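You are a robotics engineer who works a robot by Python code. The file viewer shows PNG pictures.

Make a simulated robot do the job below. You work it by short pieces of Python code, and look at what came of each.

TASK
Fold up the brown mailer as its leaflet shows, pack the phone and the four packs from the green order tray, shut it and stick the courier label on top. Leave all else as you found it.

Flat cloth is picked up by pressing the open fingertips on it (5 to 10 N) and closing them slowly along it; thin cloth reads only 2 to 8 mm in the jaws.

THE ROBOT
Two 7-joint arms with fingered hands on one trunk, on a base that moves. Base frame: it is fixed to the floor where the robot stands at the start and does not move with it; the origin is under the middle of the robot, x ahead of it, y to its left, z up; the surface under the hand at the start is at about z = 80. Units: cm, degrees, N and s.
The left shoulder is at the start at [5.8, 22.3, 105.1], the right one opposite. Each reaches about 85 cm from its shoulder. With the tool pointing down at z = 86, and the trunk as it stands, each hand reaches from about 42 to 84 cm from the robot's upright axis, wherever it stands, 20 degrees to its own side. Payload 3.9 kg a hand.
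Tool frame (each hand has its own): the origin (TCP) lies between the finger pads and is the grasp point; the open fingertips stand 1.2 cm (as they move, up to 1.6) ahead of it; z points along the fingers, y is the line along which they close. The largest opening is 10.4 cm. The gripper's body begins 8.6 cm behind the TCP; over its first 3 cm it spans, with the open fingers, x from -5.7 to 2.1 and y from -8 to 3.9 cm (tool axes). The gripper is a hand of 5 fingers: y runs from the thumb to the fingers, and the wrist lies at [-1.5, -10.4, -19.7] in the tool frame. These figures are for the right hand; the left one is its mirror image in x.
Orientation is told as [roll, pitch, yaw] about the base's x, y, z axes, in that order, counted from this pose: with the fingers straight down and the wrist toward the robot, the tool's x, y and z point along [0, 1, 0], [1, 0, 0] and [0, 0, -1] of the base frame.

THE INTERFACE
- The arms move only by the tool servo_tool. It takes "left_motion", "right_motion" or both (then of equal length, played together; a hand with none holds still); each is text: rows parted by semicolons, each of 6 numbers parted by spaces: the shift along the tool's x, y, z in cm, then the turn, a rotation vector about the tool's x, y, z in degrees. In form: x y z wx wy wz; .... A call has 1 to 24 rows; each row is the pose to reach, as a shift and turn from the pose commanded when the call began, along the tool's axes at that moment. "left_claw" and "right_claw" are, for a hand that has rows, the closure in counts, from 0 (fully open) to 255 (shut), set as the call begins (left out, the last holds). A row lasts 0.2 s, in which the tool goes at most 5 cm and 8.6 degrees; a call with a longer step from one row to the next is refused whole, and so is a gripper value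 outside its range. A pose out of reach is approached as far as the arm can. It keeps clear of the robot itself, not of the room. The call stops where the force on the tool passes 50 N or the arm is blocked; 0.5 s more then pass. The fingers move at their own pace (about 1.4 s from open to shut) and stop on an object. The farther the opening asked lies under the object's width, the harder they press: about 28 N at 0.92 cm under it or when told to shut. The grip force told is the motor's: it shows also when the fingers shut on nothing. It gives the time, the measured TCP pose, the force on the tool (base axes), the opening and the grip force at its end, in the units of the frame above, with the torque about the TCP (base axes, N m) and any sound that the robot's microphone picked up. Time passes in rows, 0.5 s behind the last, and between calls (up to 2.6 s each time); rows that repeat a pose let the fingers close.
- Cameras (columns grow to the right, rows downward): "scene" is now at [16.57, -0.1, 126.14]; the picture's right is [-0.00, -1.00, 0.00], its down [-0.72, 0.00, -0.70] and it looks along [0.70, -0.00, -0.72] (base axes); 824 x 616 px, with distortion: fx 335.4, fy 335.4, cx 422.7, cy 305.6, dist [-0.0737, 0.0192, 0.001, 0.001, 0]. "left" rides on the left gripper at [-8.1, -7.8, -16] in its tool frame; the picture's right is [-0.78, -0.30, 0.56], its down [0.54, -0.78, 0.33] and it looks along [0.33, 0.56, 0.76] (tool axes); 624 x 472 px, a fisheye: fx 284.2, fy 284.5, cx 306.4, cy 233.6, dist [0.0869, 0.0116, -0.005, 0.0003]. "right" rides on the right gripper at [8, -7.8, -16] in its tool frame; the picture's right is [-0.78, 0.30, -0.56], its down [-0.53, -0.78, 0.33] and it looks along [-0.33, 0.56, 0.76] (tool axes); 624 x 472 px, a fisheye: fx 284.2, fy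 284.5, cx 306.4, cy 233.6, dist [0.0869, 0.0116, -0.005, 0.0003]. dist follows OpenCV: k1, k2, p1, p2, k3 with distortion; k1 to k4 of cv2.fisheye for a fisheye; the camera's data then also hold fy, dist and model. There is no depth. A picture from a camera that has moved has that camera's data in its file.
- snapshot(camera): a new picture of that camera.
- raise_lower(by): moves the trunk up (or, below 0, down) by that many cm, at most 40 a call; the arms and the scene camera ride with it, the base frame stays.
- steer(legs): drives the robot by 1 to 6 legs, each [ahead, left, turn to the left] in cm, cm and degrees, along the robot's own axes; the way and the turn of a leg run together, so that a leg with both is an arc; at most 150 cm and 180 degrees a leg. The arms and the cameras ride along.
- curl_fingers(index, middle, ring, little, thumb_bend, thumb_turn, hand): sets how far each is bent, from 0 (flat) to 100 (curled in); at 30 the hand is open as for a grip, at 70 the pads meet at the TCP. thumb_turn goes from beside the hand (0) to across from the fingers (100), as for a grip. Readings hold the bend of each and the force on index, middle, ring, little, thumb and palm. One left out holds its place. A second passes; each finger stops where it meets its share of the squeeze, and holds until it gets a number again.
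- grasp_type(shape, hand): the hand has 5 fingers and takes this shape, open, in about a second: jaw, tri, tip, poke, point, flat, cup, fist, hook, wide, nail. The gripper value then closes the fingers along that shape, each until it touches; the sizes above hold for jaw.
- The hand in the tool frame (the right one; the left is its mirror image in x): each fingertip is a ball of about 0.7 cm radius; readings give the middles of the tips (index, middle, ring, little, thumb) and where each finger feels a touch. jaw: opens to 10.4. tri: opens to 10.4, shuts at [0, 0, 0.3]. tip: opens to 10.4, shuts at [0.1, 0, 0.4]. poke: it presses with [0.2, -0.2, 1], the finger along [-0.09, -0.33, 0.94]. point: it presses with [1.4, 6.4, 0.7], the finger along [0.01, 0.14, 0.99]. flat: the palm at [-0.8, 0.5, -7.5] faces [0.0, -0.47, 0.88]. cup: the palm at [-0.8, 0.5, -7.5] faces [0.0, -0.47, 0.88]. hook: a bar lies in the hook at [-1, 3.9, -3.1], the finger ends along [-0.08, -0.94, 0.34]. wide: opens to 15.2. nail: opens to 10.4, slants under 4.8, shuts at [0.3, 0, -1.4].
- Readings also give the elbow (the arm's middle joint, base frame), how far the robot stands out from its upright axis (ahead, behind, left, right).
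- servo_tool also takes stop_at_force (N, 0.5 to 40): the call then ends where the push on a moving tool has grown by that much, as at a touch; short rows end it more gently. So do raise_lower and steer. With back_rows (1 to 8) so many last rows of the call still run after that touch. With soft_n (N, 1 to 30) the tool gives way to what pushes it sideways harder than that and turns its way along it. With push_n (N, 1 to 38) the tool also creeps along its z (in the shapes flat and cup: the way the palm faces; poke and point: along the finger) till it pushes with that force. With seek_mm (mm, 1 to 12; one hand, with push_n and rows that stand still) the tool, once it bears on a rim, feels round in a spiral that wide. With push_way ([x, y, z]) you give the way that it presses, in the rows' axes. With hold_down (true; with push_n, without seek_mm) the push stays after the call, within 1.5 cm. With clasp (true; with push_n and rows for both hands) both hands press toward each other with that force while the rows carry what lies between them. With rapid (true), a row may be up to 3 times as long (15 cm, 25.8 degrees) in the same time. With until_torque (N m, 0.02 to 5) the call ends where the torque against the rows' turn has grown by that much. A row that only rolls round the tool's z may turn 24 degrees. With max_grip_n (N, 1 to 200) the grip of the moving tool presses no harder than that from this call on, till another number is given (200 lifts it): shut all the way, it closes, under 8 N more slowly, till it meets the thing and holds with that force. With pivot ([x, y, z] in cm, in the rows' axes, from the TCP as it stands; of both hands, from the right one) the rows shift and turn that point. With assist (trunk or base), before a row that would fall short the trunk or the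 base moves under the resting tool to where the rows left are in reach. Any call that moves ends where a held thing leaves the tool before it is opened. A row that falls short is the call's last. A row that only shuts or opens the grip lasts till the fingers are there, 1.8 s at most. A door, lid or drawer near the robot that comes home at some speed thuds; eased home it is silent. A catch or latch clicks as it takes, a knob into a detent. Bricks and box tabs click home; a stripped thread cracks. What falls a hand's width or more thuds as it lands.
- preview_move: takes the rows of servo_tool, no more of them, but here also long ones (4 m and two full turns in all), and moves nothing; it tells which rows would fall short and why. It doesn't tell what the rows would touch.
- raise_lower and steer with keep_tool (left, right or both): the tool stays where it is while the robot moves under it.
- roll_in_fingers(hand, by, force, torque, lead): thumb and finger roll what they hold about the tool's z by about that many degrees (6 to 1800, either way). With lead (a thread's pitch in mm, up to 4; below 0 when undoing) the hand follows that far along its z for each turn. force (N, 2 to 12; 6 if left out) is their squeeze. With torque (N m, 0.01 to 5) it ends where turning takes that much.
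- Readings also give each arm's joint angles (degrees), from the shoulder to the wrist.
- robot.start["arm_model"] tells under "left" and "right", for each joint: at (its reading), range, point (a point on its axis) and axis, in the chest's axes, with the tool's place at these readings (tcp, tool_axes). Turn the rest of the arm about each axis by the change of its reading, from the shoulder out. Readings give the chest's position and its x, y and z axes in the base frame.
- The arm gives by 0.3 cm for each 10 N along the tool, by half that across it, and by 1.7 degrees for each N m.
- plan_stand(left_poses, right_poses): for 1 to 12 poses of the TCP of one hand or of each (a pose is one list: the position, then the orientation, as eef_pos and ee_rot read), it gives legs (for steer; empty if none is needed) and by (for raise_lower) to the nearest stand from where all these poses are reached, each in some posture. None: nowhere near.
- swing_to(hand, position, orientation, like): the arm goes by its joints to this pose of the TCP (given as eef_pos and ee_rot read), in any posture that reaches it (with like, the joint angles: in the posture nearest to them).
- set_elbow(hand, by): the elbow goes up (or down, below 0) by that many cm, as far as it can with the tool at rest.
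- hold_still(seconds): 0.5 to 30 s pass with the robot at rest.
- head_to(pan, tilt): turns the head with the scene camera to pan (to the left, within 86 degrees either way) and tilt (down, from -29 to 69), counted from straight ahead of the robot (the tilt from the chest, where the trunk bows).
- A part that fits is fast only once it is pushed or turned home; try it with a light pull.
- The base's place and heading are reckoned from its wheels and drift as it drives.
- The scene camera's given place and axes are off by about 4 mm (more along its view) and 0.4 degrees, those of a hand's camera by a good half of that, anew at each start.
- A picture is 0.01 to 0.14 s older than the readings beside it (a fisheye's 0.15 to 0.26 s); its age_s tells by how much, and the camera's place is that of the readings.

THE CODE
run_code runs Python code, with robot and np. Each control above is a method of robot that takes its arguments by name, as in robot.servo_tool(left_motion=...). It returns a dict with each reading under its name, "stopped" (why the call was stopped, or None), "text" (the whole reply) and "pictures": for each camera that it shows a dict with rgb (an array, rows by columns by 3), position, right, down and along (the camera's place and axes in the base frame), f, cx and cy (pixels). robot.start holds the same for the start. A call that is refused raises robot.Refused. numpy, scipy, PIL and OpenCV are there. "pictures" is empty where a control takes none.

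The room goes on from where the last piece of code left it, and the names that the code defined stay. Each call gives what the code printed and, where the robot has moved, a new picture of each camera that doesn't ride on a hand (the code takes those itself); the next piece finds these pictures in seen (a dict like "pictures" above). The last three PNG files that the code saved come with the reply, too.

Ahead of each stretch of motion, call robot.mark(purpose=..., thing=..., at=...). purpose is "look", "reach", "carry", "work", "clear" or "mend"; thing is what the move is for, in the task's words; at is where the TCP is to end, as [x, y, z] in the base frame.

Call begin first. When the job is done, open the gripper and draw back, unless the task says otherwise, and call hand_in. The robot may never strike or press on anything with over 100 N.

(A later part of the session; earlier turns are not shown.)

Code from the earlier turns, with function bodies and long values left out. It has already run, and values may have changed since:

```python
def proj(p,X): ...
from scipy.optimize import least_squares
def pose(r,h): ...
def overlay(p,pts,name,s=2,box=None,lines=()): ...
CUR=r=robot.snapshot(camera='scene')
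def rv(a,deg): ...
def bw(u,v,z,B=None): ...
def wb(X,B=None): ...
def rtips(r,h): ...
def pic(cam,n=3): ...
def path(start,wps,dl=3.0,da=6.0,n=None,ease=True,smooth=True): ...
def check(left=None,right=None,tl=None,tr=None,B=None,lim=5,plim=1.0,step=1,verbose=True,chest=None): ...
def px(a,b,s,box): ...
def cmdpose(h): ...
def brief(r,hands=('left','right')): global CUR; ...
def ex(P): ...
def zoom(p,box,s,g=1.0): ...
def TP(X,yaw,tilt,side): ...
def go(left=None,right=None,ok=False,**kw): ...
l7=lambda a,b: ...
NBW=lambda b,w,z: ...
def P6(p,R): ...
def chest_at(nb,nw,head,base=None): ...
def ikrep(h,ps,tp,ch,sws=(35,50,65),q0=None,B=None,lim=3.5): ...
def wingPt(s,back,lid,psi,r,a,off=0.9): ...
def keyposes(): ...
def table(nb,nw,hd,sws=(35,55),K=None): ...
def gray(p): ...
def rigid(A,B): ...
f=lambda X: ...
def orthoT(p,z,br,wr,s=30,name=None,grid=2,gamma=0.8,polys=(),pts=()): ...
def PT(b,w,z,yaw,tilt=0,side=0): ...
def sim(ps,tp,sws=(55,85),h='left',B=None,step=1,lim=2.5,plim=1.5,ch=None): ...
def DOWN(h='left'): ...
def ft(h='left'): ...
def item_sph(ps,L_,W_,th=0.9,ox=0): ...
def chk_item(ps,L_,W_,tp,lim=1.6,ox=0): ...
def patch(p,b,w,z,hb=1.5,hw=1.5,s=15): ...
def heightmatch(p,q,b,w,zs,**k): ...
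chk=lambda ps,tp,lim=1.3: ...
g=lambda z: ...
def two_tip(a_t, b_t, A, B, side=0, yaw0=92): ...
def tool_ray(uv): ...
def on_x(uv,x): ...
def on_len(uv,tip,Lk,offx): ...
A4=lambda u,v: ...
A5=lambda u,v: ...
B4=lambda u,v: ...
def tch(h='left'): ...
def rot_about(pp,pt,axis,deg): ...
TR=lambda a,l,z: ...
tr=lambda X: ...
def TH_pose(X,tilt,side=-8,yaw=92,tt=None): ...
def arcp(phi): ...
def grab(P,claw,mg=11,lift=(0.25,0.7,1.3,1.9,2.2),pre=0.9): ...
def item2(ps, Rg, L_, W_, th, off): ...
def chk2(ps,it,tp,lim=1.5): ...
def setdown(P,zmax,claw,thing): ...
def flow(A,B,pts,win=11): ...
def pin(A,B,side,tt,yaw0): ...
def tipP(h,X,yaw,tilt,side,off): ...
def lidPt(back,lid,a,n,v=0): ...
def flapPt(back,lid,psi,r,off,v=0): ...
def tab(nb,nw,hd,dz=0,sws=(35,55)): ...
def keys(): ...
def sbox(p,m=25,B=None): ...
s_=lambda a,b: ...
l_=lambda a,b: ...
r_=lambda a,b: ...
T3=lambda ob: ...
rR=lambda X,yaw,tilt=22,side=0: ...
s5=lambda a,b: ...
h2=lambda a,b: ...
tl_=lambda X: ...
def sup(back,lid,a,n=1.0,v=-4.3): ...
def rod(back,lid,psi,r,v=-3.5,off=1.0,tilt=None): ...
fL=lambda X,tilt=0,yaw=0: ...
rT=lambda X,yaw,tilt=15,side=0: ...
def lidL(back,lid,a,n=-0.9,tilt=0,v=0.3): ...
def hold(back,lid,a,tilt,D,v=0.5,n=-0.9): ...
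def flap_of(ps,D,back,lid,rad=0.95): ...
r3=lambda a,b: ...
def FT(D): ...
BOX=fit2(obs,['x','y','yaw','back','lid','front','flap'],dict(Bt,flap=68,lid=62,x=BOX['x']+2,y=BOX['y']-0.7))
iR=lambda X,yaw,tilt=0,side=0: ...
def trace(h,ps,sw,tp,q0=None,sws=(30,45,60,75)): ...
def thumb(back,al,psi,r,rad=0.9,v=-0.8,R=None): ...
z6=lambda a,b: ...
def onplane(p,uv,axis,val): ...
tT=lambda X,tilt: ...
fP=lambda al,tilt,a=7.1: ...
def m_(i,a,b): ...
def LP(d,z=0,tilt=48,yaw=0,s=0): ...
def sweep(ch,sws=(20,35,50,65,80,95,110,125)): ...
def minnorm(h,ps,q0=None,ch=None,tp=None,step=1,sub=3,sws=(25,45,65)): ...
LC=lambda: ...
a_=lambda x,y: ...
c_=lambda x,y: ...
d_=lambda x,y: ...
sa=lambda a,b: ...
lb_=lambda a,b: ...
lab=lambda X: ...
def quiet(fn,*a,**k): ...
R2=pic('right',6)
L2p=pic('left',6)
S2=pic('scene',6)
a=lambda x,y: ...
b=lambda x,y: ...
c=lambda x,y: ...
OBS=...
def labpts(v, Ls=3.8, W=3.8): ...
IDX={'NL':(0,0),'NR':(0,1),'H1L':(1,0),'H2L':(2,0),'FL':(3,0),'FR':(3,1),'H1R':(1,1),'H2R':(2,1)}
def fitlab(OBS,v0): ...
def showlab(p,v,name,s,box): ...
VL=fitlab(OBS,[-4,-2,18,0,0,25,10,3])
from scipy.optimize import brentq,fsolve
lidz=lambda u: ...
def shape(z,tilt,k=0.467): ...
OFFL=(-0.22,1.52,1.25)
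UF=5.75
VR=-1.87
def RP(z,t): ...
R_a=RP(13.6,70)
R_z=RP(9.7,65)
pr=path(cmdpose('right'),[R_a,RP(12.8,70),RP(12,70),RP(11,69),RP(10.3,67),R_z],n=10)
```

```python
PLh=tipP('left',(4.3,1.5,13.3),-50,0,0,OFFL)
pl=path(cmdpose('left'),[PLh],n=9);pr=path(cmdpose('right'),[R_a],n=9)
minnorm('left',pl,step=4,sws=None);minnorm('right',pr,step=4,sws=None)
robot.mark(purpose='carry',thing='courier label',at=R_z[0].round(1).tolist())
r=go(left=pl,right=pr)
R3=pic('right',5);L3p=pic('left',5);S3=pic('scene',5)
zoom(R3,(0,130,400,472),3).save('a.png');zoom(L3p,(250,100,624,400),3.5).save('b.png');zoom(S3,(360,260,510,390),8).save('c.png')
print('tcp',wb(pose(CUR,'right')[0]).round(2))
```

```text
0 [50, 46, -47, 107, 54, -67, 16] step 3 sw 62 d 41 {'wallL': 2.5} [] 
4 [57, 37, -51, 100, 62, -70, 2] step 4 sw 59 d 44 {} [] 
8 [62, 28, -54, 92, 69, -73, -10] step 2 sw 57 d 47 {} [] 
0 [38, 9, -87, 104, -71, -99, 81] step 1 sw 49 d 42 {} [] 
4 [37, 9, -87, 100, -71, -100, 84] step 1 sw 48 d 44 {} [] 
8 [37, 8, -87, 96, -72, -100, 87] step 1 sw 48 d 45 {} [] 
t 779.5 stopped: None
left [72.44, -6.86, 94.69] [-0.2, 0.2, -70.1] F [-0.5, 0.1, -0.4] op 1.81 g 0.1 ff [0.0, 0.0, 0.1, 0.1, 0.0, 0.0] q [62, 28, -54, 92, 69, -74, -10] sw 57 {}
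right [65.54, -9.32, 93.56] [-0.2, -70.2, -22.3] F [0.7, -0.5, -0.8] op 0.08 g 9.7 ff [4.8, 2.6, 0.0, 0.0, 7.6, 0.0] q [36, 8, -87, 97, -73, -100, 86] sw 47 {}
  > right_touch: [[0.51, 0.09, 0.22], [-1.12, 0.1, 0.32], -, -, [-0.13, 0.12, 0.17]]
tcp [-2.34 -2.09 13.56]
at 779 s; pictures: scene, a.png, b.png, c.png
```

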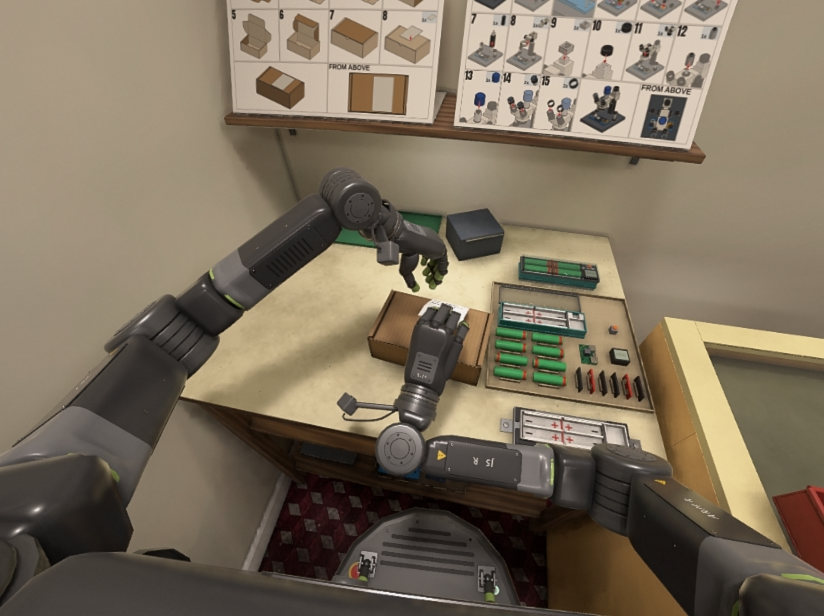

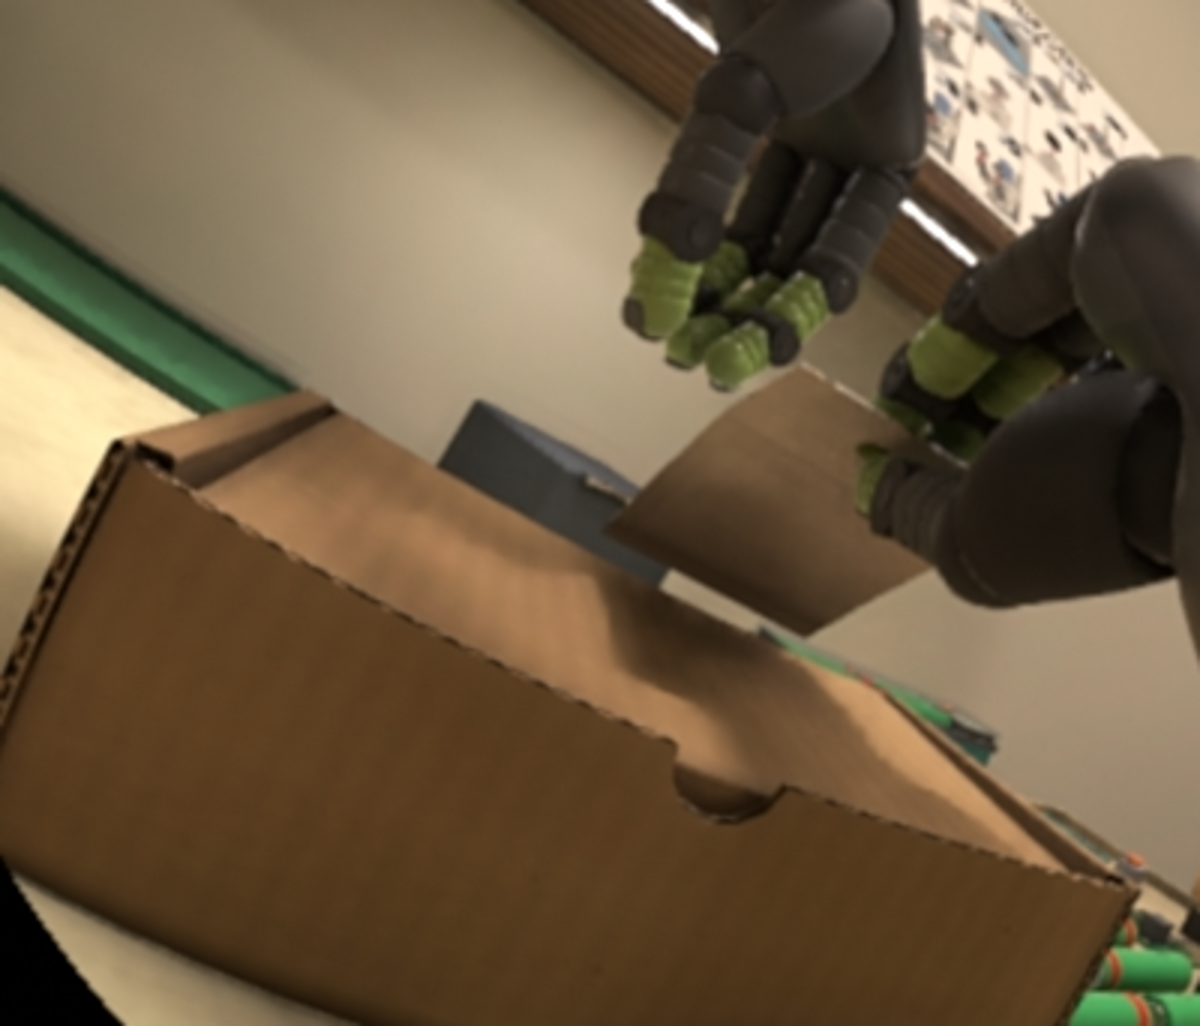

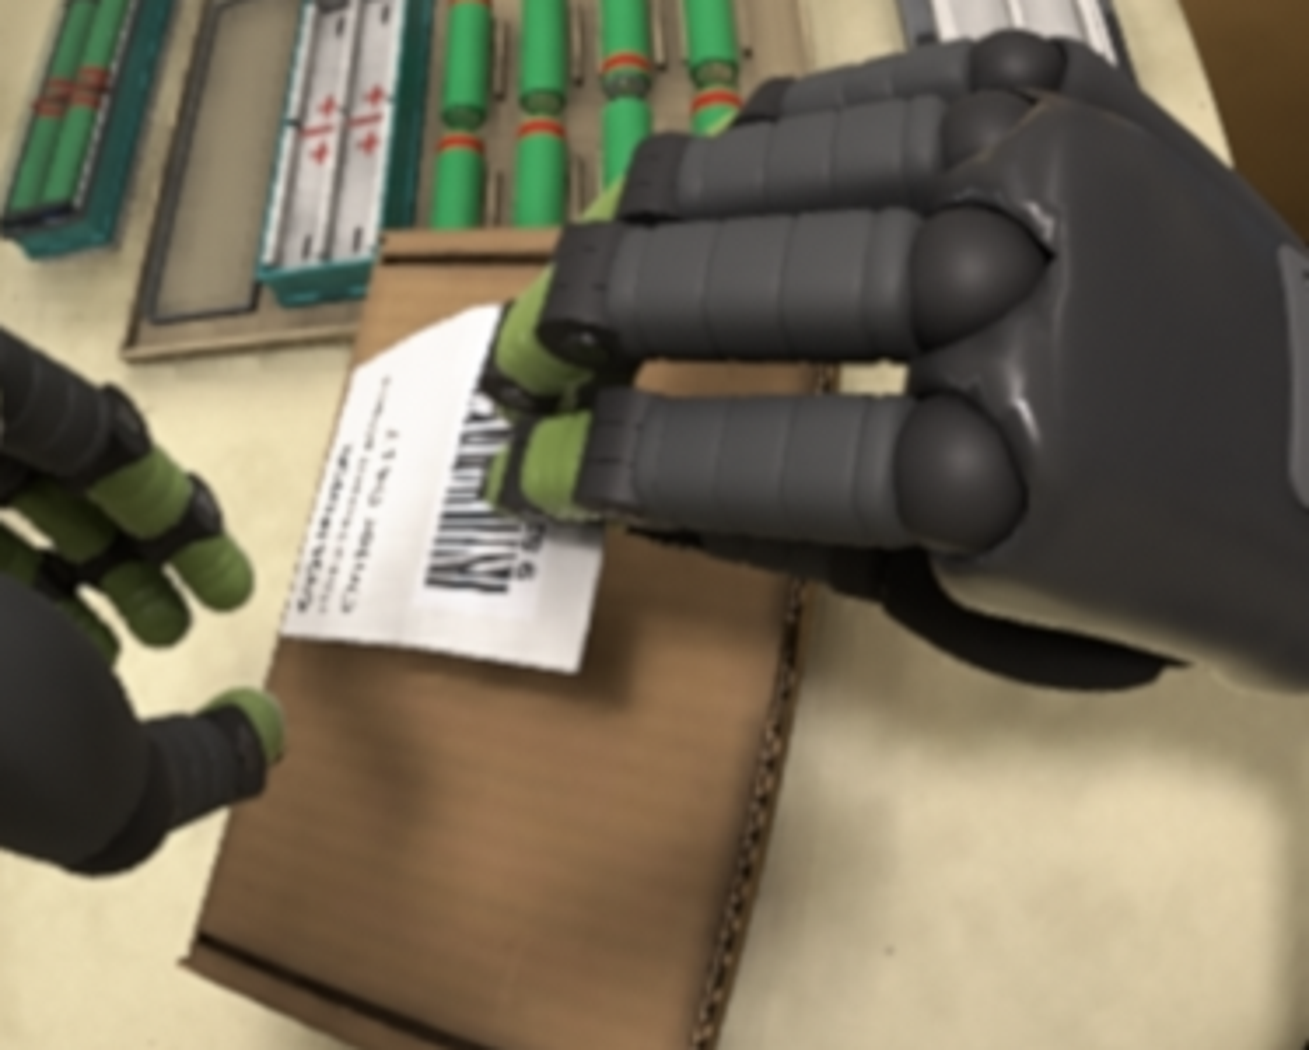

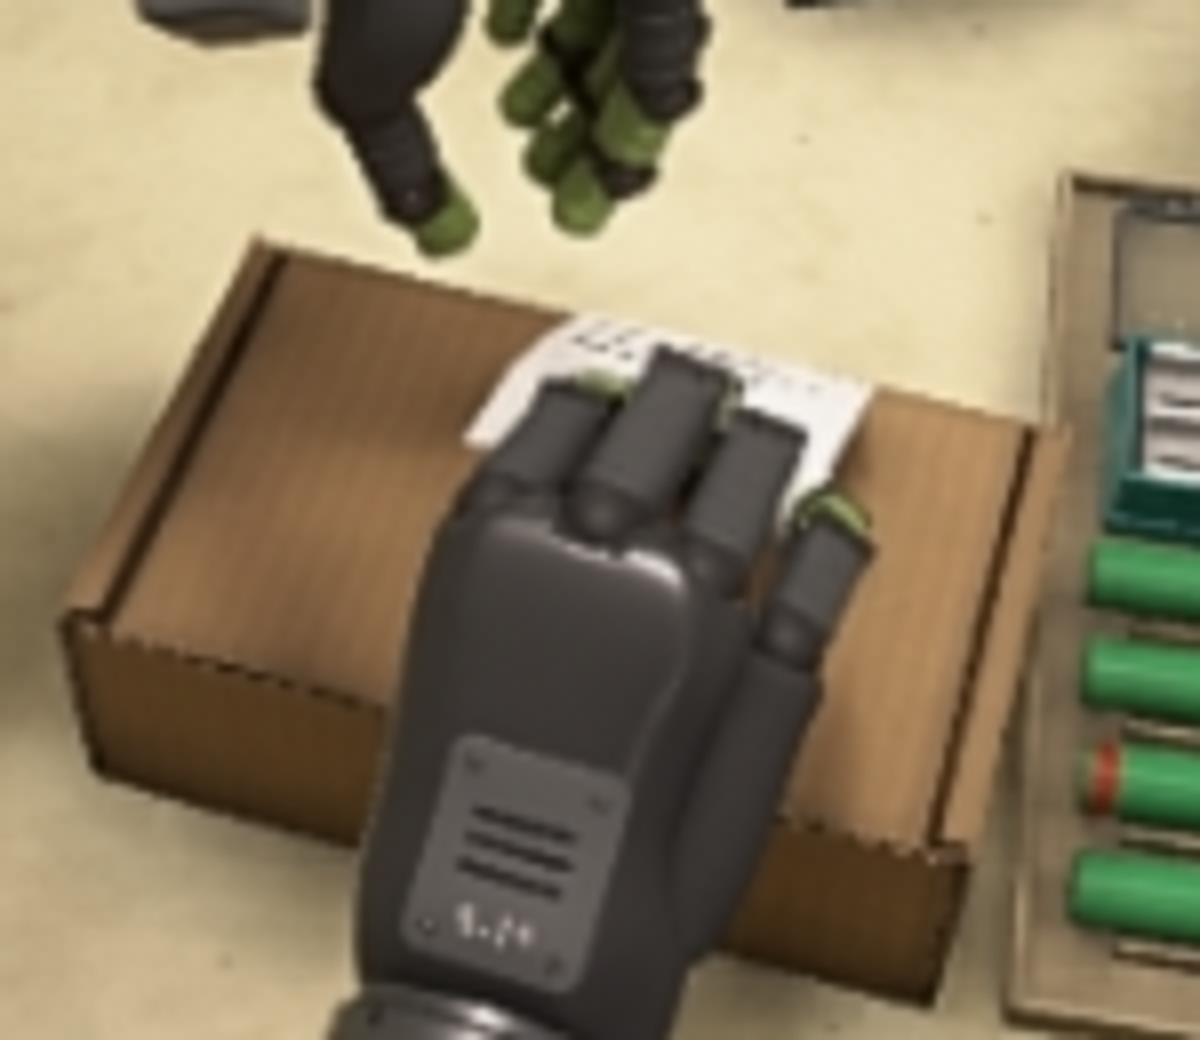

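```python
a=lambda x,y:px(x,y,3,(0,130));b=lambda x,y:px(x,y,3.5,(250,100));c=lambda x,y:px(x,y,8,(360,260))
OBS={'NL':[(R3,a(804,366)),(L3p,b(579,672)),(S3,c(464,439))],'FL':[(R3,a(606,529)),(L3p,b(280,636)),(S3,c(577,312))],'FR':[(R3,a(808,637)),(L3p,b(354,371)),(S3,c(876,382))],
'lidBL':[(R3,a(333,411)),(L3p,b(199,946)),(S3,c(290,252))],'lidBR':[(R3,a(868,683)),(L3p,b(380,266)),(S3,c(1020,428))],'frTL':[(R3,a(128,443)),(S3,c(72,618))],'frTR':[(R3,a(1138,888)),(S3,c(965,858))]}
for k,ob in OBS.items():
    X,res=T3(ob);print(k,wb(X).round(2),np.round(res,2),wb(T3(ob[:2])[0]).round(2))
```

```text
NL [-3.65  1.6  14.23] [0.06 0.06 0.  ] [-3.65  1.6  14.23]
FL [5.57 1.59 8.42] [0.02 0.09 0.1 ] [5.68 1.54 8.4 ]
FR [ 5.71 -6.    8.2 ] [0.11 0.07 0.05] [ 5.69 -5.96  8.23]
lidBL [6.12 9.89 7.36] [0.01 0.2  0.19] [6.07 9.98 7.4 ]
lidBR [ 6.2  -9.53  7.47] [0.5  0.25 0.29] [ 6.18 -9.36  7.63]
frTL [-6.49 10.54  7.55] [0.09 0.09] [-6.49 10.54  7.55]
frTR [ -6.28 -10.75   7.37] [0.11 0.11] [ -6.28 -10.75   7.37]
at 779 s; pictures: none, as the robot has not moved
```

```python
VR=-1.68;UF=5.8
R_z=RP(9.7,64)
pr=path(cmdpose('right'),[RP(12.8,70),RP(12,70),RP(11,68.5),RP(10.3,66.5),R_z],n=12)
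pl=path(cmdpose('left'),[tipP('left',(4.3,-2.0,12.2),-50,0,0,OFFL),tipP('left',(4.3,-2.6,9.8),-50,0,0,OFFL)],n=12)
minnorm('right',pr,step=4,sws=None)
check(left=pl,right=pr,B=BOX,plim=2.0,lim=2.5,step=1)
print([wb(p[0]).round(2).tolist() for p in pr])
```

```text
0 [36, 8, -87, 96, -73, -99, 87] step 1 sw 47 d 45 {} [] 
4 [35, 7, -88, 94, -73, -100, 89] step 0 sw 47 d 46 {} [] 
8 [33, 7, -87, 94, -71, -100, 89] step 1 sw 45 d 46 {} [] 
11 [33, 7, -87, 95, -70, -99, 89] step 0 sw 44 d 46 {} [] 
0  l:[72.3 -7.3 94.7] {}{} r:[65.7 -9.2 93.3] {}{} pair 4.5
1  l:[72.1 -7.8 94.6] {}{} r:[65.7 -9.  93. ] {}{} pair 4.2
2  l:[71.8 -8.3 94.5] {}{} r:[65.7 -8.9 92.7] {}{} pair 3.9
3  l:[71.6 -8.9 94.4] {}{} r:[65.5 -8.8 92.3] {}{} pair 3.8
4  l:[71.4 -9.4 94.1] {}{} r:[65.2 -8.7 91.8] {}{} pair 3.8
5  l:[71.2 -9.9 93.8] {}{} r:[64.9 -8.7 91.3] {}{'front': (1.7, 31)} pair 3.9
6  l:[ 71.1 -10.2  93.4] {}{} r:[64.7 -8.6 90.8] {}{'front': (1.4, 31), 'lid': (1.7, 31), 'flap': (1.7, 31)} pair 4.0
7  l:[ 71.  -10.4  93. ] {}{} r:[64.6 -8.6 90.4] {}{'front': (1.1, 31), 'lid': (1.4, 31), 'flap': (1.4, 31)} pair 4.0
8  l:[ 70.9 -10.6  92.5] {}{} r:[64.6 -8.5 90.2] {}{'front': (0.9, 31), 'lid': (1.2, 31), 'flap': (1.2, 31)} pair 3.9
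9  l:[ 70.9 -10.7  91.9] {}{} r:[64.5 -8.5 90. ] {}{'front': (0.8, 31), 'lid': (1.1, 30), 'flap': (1.1, 31)} pair 3.8
10  l:[ 70.9 -10.7  91.5] {}{} r:[64.5 -8.5 89.8] {}{'front': (0.7, 31), 'lid': (1.0, 30), 'flap': (1.0, 31)} pair 3.7
11  l:[ 70.9 -10.8  91. ] {}{} r:[64.5 -8.5 89.7] {}{'front': (0.6, 31), 'lid': (0.9, 30), 'flap': (0.9, 30)} pair 3.6
[[-2.26, -1.91, 13.3], [-2.25, -1.76, 13.02], [-2.3, -1.65, 12.68], [-2.58, -1.66, 12.29], [-2.9, -1.68, 11.83], [-3.16, -1.68, 11.29], [-3.34, -1.68, 10.82], [-3.46, -1.68, 10.44], [-3.51, -1.68, 10.16], [-3.55, -1.68, 9.96], [-3.57, -1.68, 9.81], [-3.58, -1.68, 9.7]]
at 779 s; pictures: none, as the robot has not moved
```

```python
R_z=RP(10.0,64);print([np.round(x,2) for x in shape(10.0,64)])
pr=path(cmdpose('right'),[RP(12.8,70),RP(12,70),RP(11,68),RP(10.4,66),R_z],n=12)
robot.mark(purpose='carry',thing='courier label',at=R_z[0].round(1).tolist())
r=go(left=pl,right=pr,stop_at_force=3)
R3=pic('right',5);L3p=pic('left',5);S3=pic('scene',5)
zoom(R3,(0,130,400,472),3).save('a.png');zoom(L3p,(250,100,624,400),3.5).save('b.png');zoom(S3,(360,260,510,390),8).save('c.png')
print('tcp',wb(pose(CUR,'right')[0]).round(2))
```

```text
[array([1.97, 8.98]), array([5.6 , 7.85]), array([9.37, 7.37]), np.float64(17.23), np.float64(7.22)]
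t 782.5 stopped: None
left [70.73, -10.74, 91.0] [0.3, -0.1, -70.6] F [0.6, 0.2, 0.3] op 1.81 g 0.0 ff [0.1, 0.0, 0.0, 0.0, 0.0, 0.0] q [59, 23, -57, 91, 63, -70, -7] sw 56 {}
right [64.61, -8.49, 90.06] [0.0, -64.1, -22.5] F [0.8, 1.1, -0.7] op 0.08 g 9.6 ff [4.8, 2.5, 0.0, 0.0, 7.5, 0.1] q [30, 6, -84, 95, -72, -97, 87] sw 40 {}
  > right_touch: [[0.54, 0.12, 0.23], [-1.09, 0.12, 0.28], -, -, [-0.05, 0.12, 0.15]]
tcp [-3.5  -1.63 10.06]
at 783 s; pictures: scene, a.png, b.png, c.png
```

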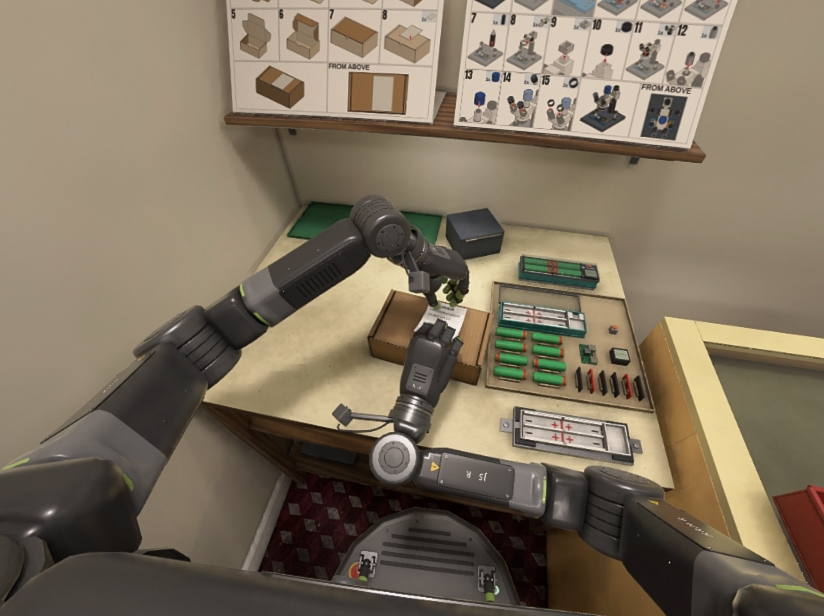

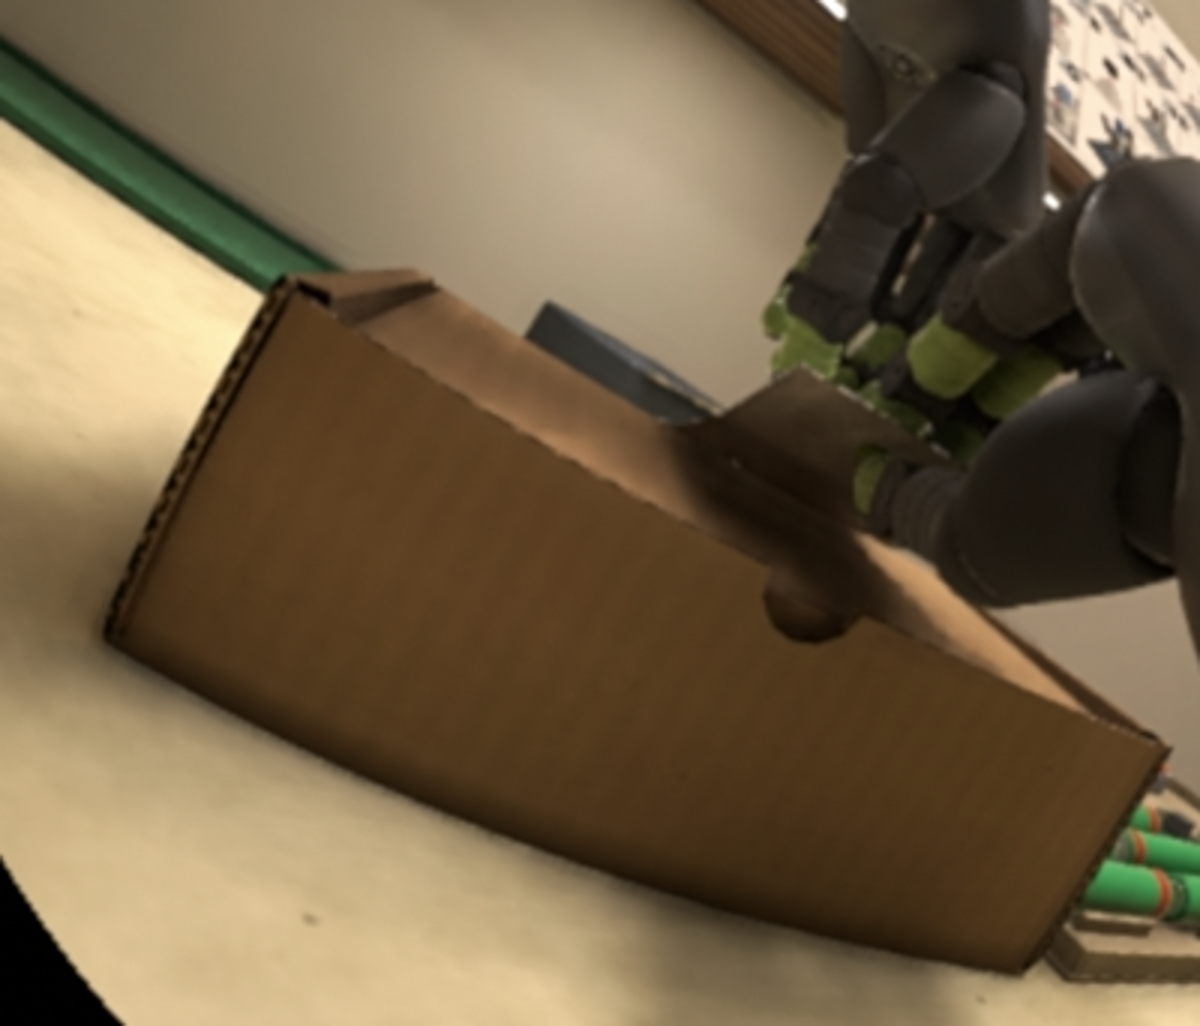

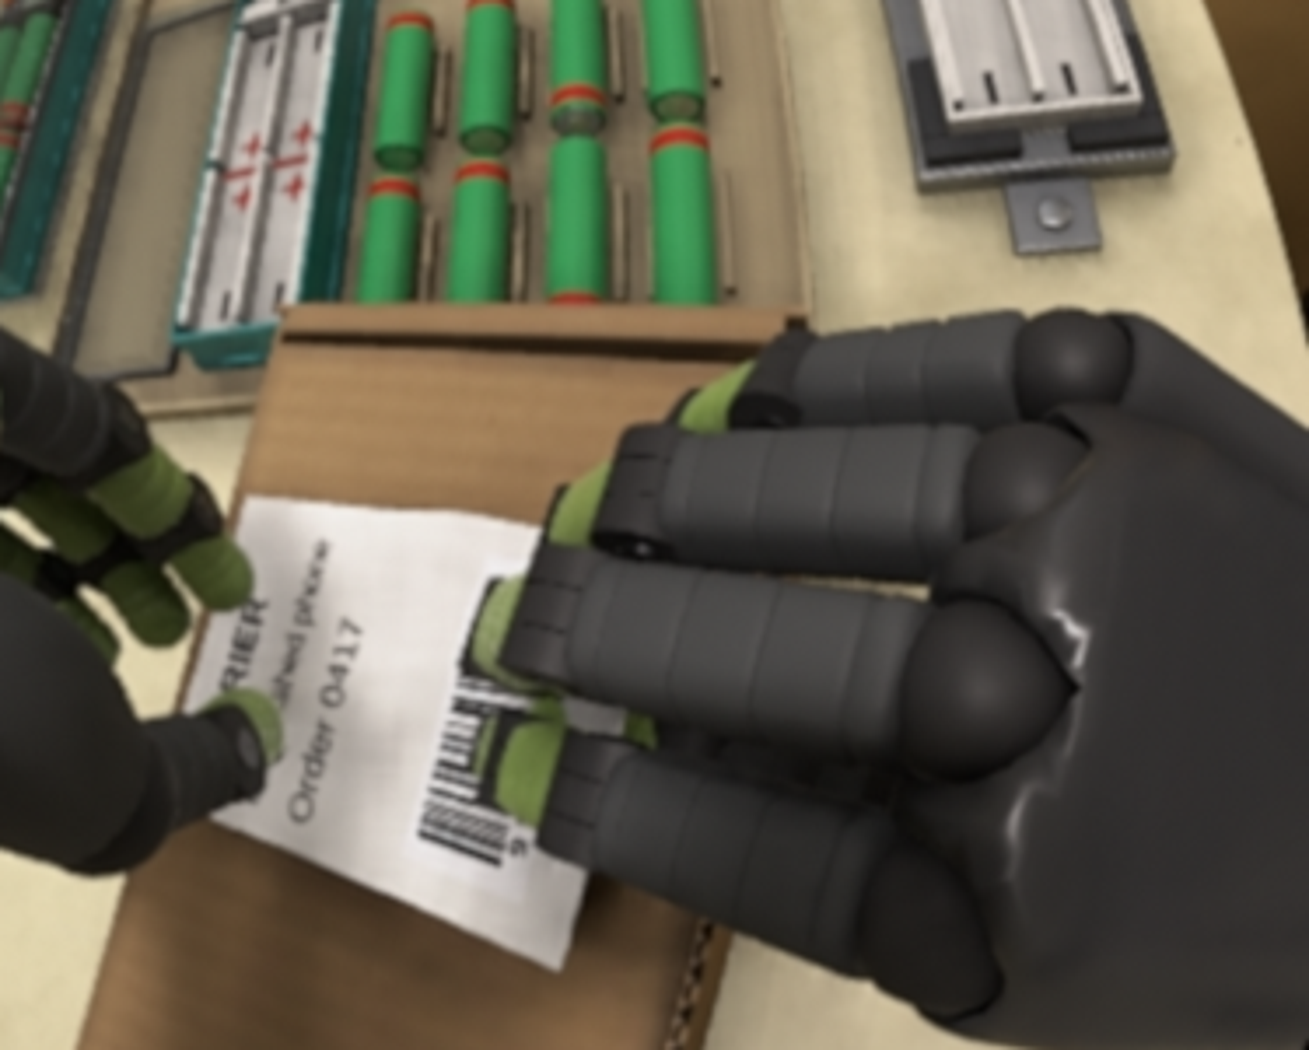

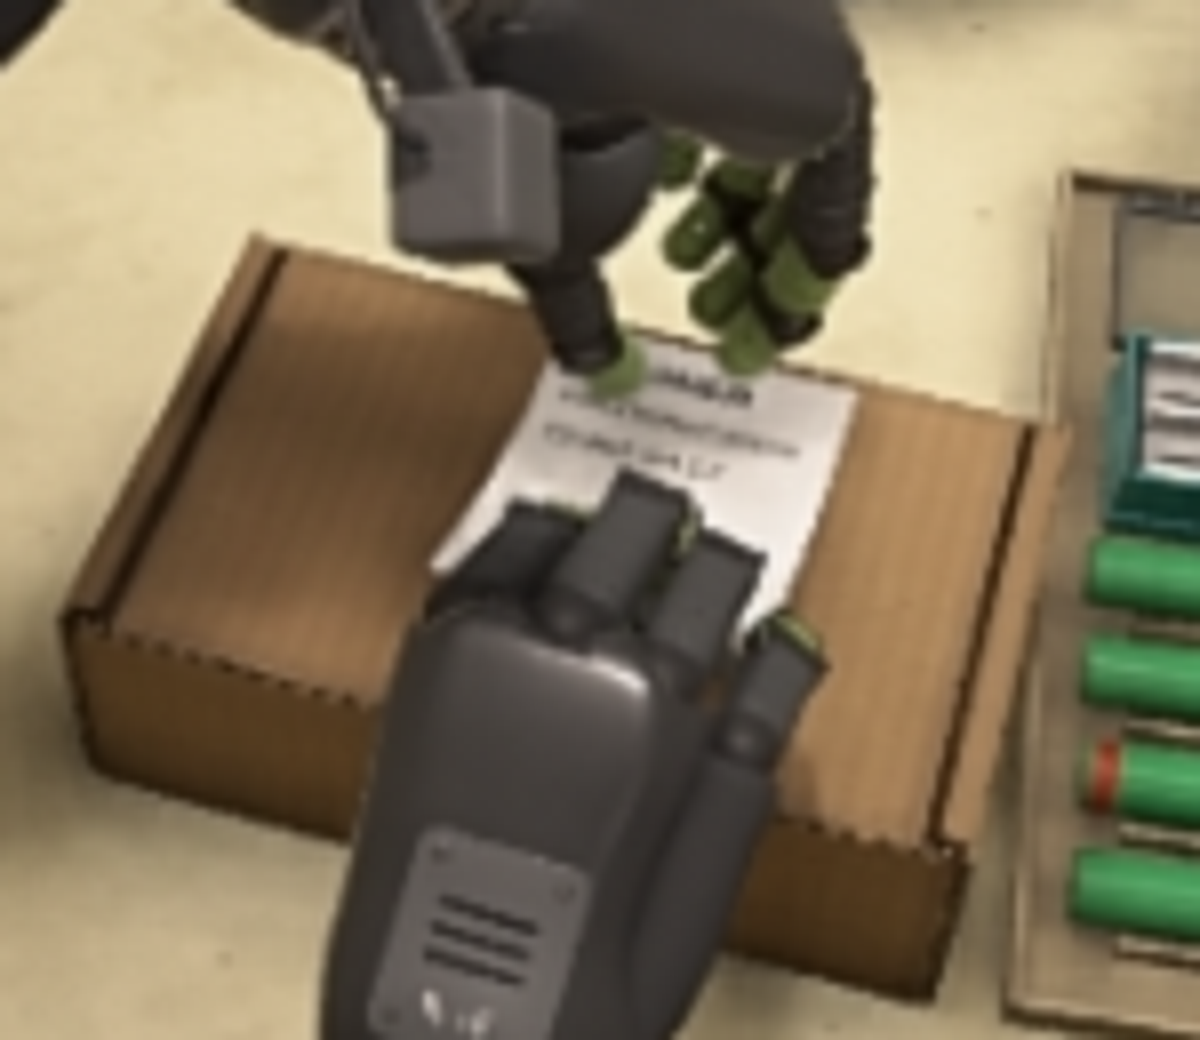

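```python
OBS={'NL':[(R3,a(804,366)),(L3p,b(561,970)),(S3,c(430,567))],'FR':[(L3p,b(246,497)),(S3,c(858,394))],
'lidBL':[(R3,a(434,288)),(S3,c(290,249))],'lidBR':[(L3p,b(277,344)),(S3,c(1020,428))],'frTL':[(R3,a(292,280)),(S3,c(72,614))],'frTR':[(R3,a(1168,748)),(S3,c(965,852))],'baseFL':[(R3,a(106,638)),(S3,c(93,770))],'baseFR':[(R3,a(1024,972)),(S3,c(933,998))]}
for k,ob in OBS.items():
    X,res=T3(ob);print(k,wb(X).round(2),np.round(res,2),wb(T3(ob[:2])[0]).round(2))
for nm,p_,uv in [('FR',L3p,b(246,497)),('edge',L3p,b(190,690)),('left edge',L3p,b(212,818)),('lid back',L3p,b(236,490)),('lid back2',L3p,b(125,880)),('FRs',S3,c(858,394)),('lid back s',S3,c(862,383)),('left s',S3,c(545,355))]:
    print(nm,np.round(onplane(p_,uv,2,7.4),2))
zoom(L3p,(285,215,385,345),10).save('a.png');zoom(S3,(415,290,480,340),18).save('b.png')
```

```text
NL [-4.76  2.08 10.75] [0.12 0.09 0.03] [-4.76  2.09 10.76]
FR [ 5.79 -5.67  7.42] [0.03 0.03] [ 5.79 -5.67  7.42]
lidBL [6.39 9.91 7.12] [0.14 0.14] [6.39 9.91 7.12]
lidBR [ 6.   -9.77  7.44] [0.1 0.1] [ 6.   -9.77  7.44]
frTL [-6.3  10.63  7.34] [0.1 0.1] [-6.3  10.63  7.34]
frTR [ -6.12 -10.76   7.21] [0.07 0.07] [ -6.12 -10.76   7.21]
baseFL [-6.42 10.79  0.4 ] [0.04 0.04] [-6.42 10.79  0.4 ]
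baseFR [ -5.99 -10.9    0.09] [0.1 0.1] [ -5.99 -10.9    0.09]
FR [ 5.84 -5.68  7.4 ]
edge [ 5.92 -0.78  7.4 ]
left edge [4.34 1.91 7.4 ]
lid back [ 6.19 -5.83  7.4 ]
lid back2 [6.24 4.05 7.4 ]
FRs [ 5.77 -5.66  7.4 ]
lid back s [ 6.15 -5.68  7.4 ]
left s [4.64 2.21 7.4 ]
at 783 s; pictures: a.png, b.png
```

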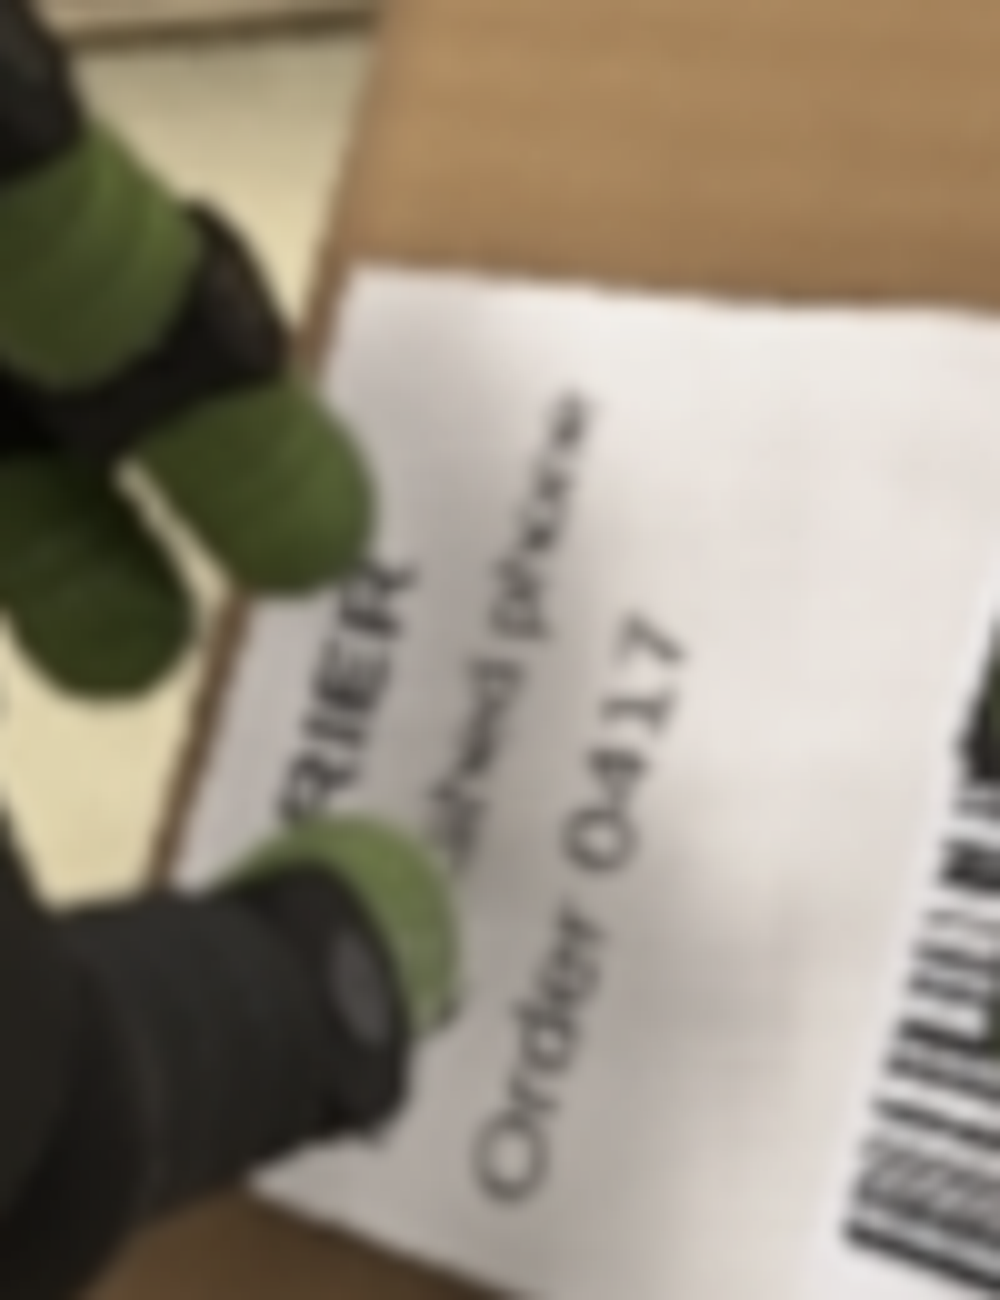

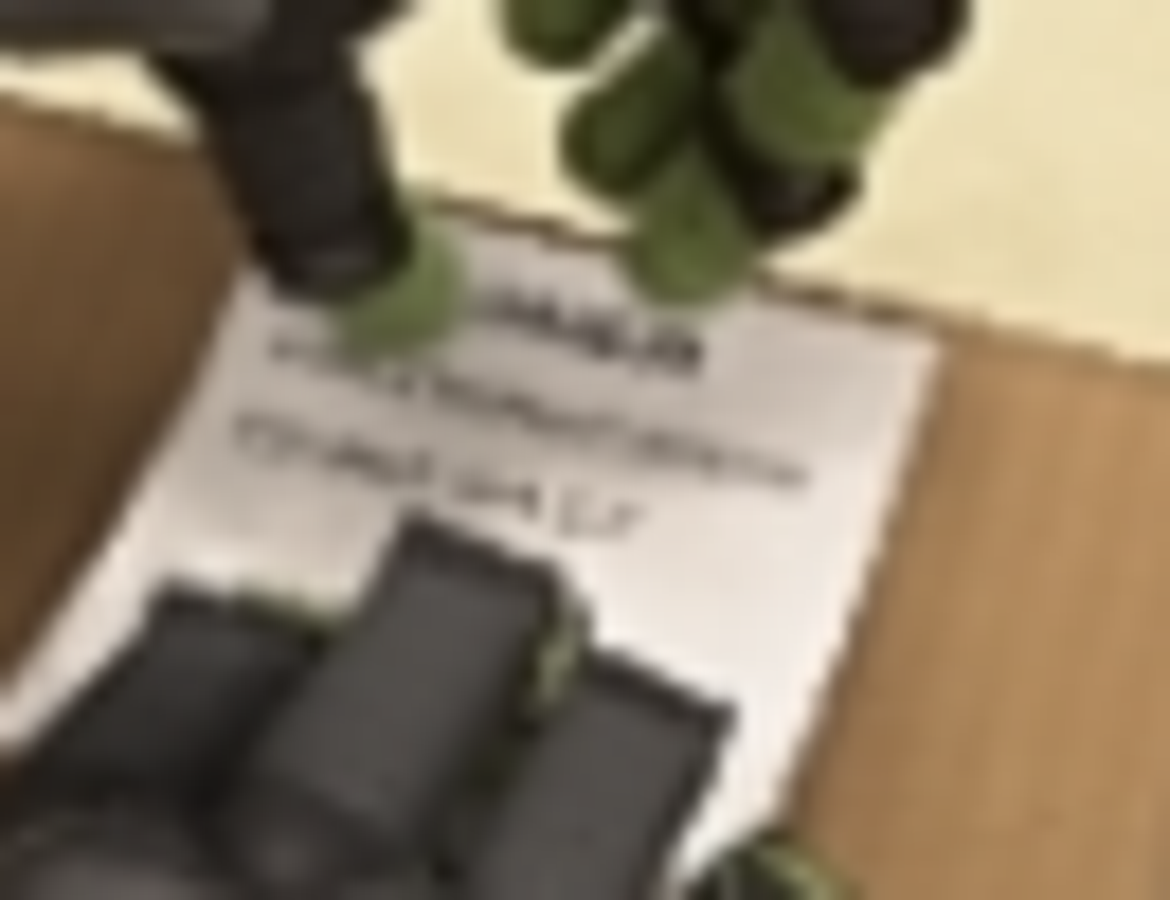

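```python
zs=[9.3,8.7,8.2,7.85,7.6,7.45,7.33,7.22,7.12,7.02,6.92,6.85]
pl=[tipP('left',(4.4,-2.6,z),-50,0,0,OFFL) for z in zs]
robot.mark(purpose='work',thing='courier label',at=pl[-1][0].round(1).tolist())
r=go(left=pl,stop_at_force=4.5);brief(r,['right'])
R3=pic('right',3);L3p=pic('left',3);S3=pic('scene',3)
zoom(R3,(0,130,400,472),3).save('a.png');zoom(L3p,(250,100,624,400),3.5).save('b.png');zoom(S3,(360,260,510,390),8).save('c.png')
p,R=pose(CUR,'left');print([wb(p+R@t).round(2).tolist() for t in np.array(CUR['left_fingertips'])])
```

```text
t 785.5 stopped: stopped in row 12 (left hand): the force on the tool changed by as much as was asked; the commanded pose now lies on the row's line, as far along as the tool got
left [70.91, -10.82, 88.64] [0.2, -0.1, -70.6] F [0.5, 0.5, 1.3] op 1.61 g 0.0 ff [0.5, 1.6, 0.1, 0.1, 0.0, 0.1] q [57, 23, -58, 89, 62, -68, -9] sw 56 {}
  > left_touch: [[-1.0, 1.55, 1.34], [1.03, 1.31, 1.21], -, -, -]
  > right_touch: [[0.58, 0.07, 0.25], [-1.18, 0.07, 0.33], -, -, [-0.07, 0.13, 0.23]]
t 785.5 stopped: stopped in row 12 (left hand): the force on the tool changed by as much as was asked; the commanded pose now lies on the row's line, as far along as the tool got
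right [64.61, -8.5, 90.06] [0.0, -64.2, -22.5] F [0.7, -0.3, 0.9] op 0.08 g 10.3 ff [4.7, 2.8, 0.1, 0.0, 7.5, 0.0] q [30, 7, -84, 95, -72, -97, 87] sw 40 {}
  > left_touch: [[-1.0, 1.55, 1.34], [1.03, 1.31, 1.21], -, -, -]
  > right_touch: [[0.58, 0.07, 0.25], [-1.18, 0.07, 0.33], -, -, [-0.07, 0.13, 0.23]]
[[3.7, -3.2, 8.29], [5.03, -2.09, 8.27], [6.37, -1.09, 8.62], [7.64, -0.17, 9.89], [2.16, -0.41, 8.34]]
at 786 s; pictures: scene, a.png, b.png, c.png
```

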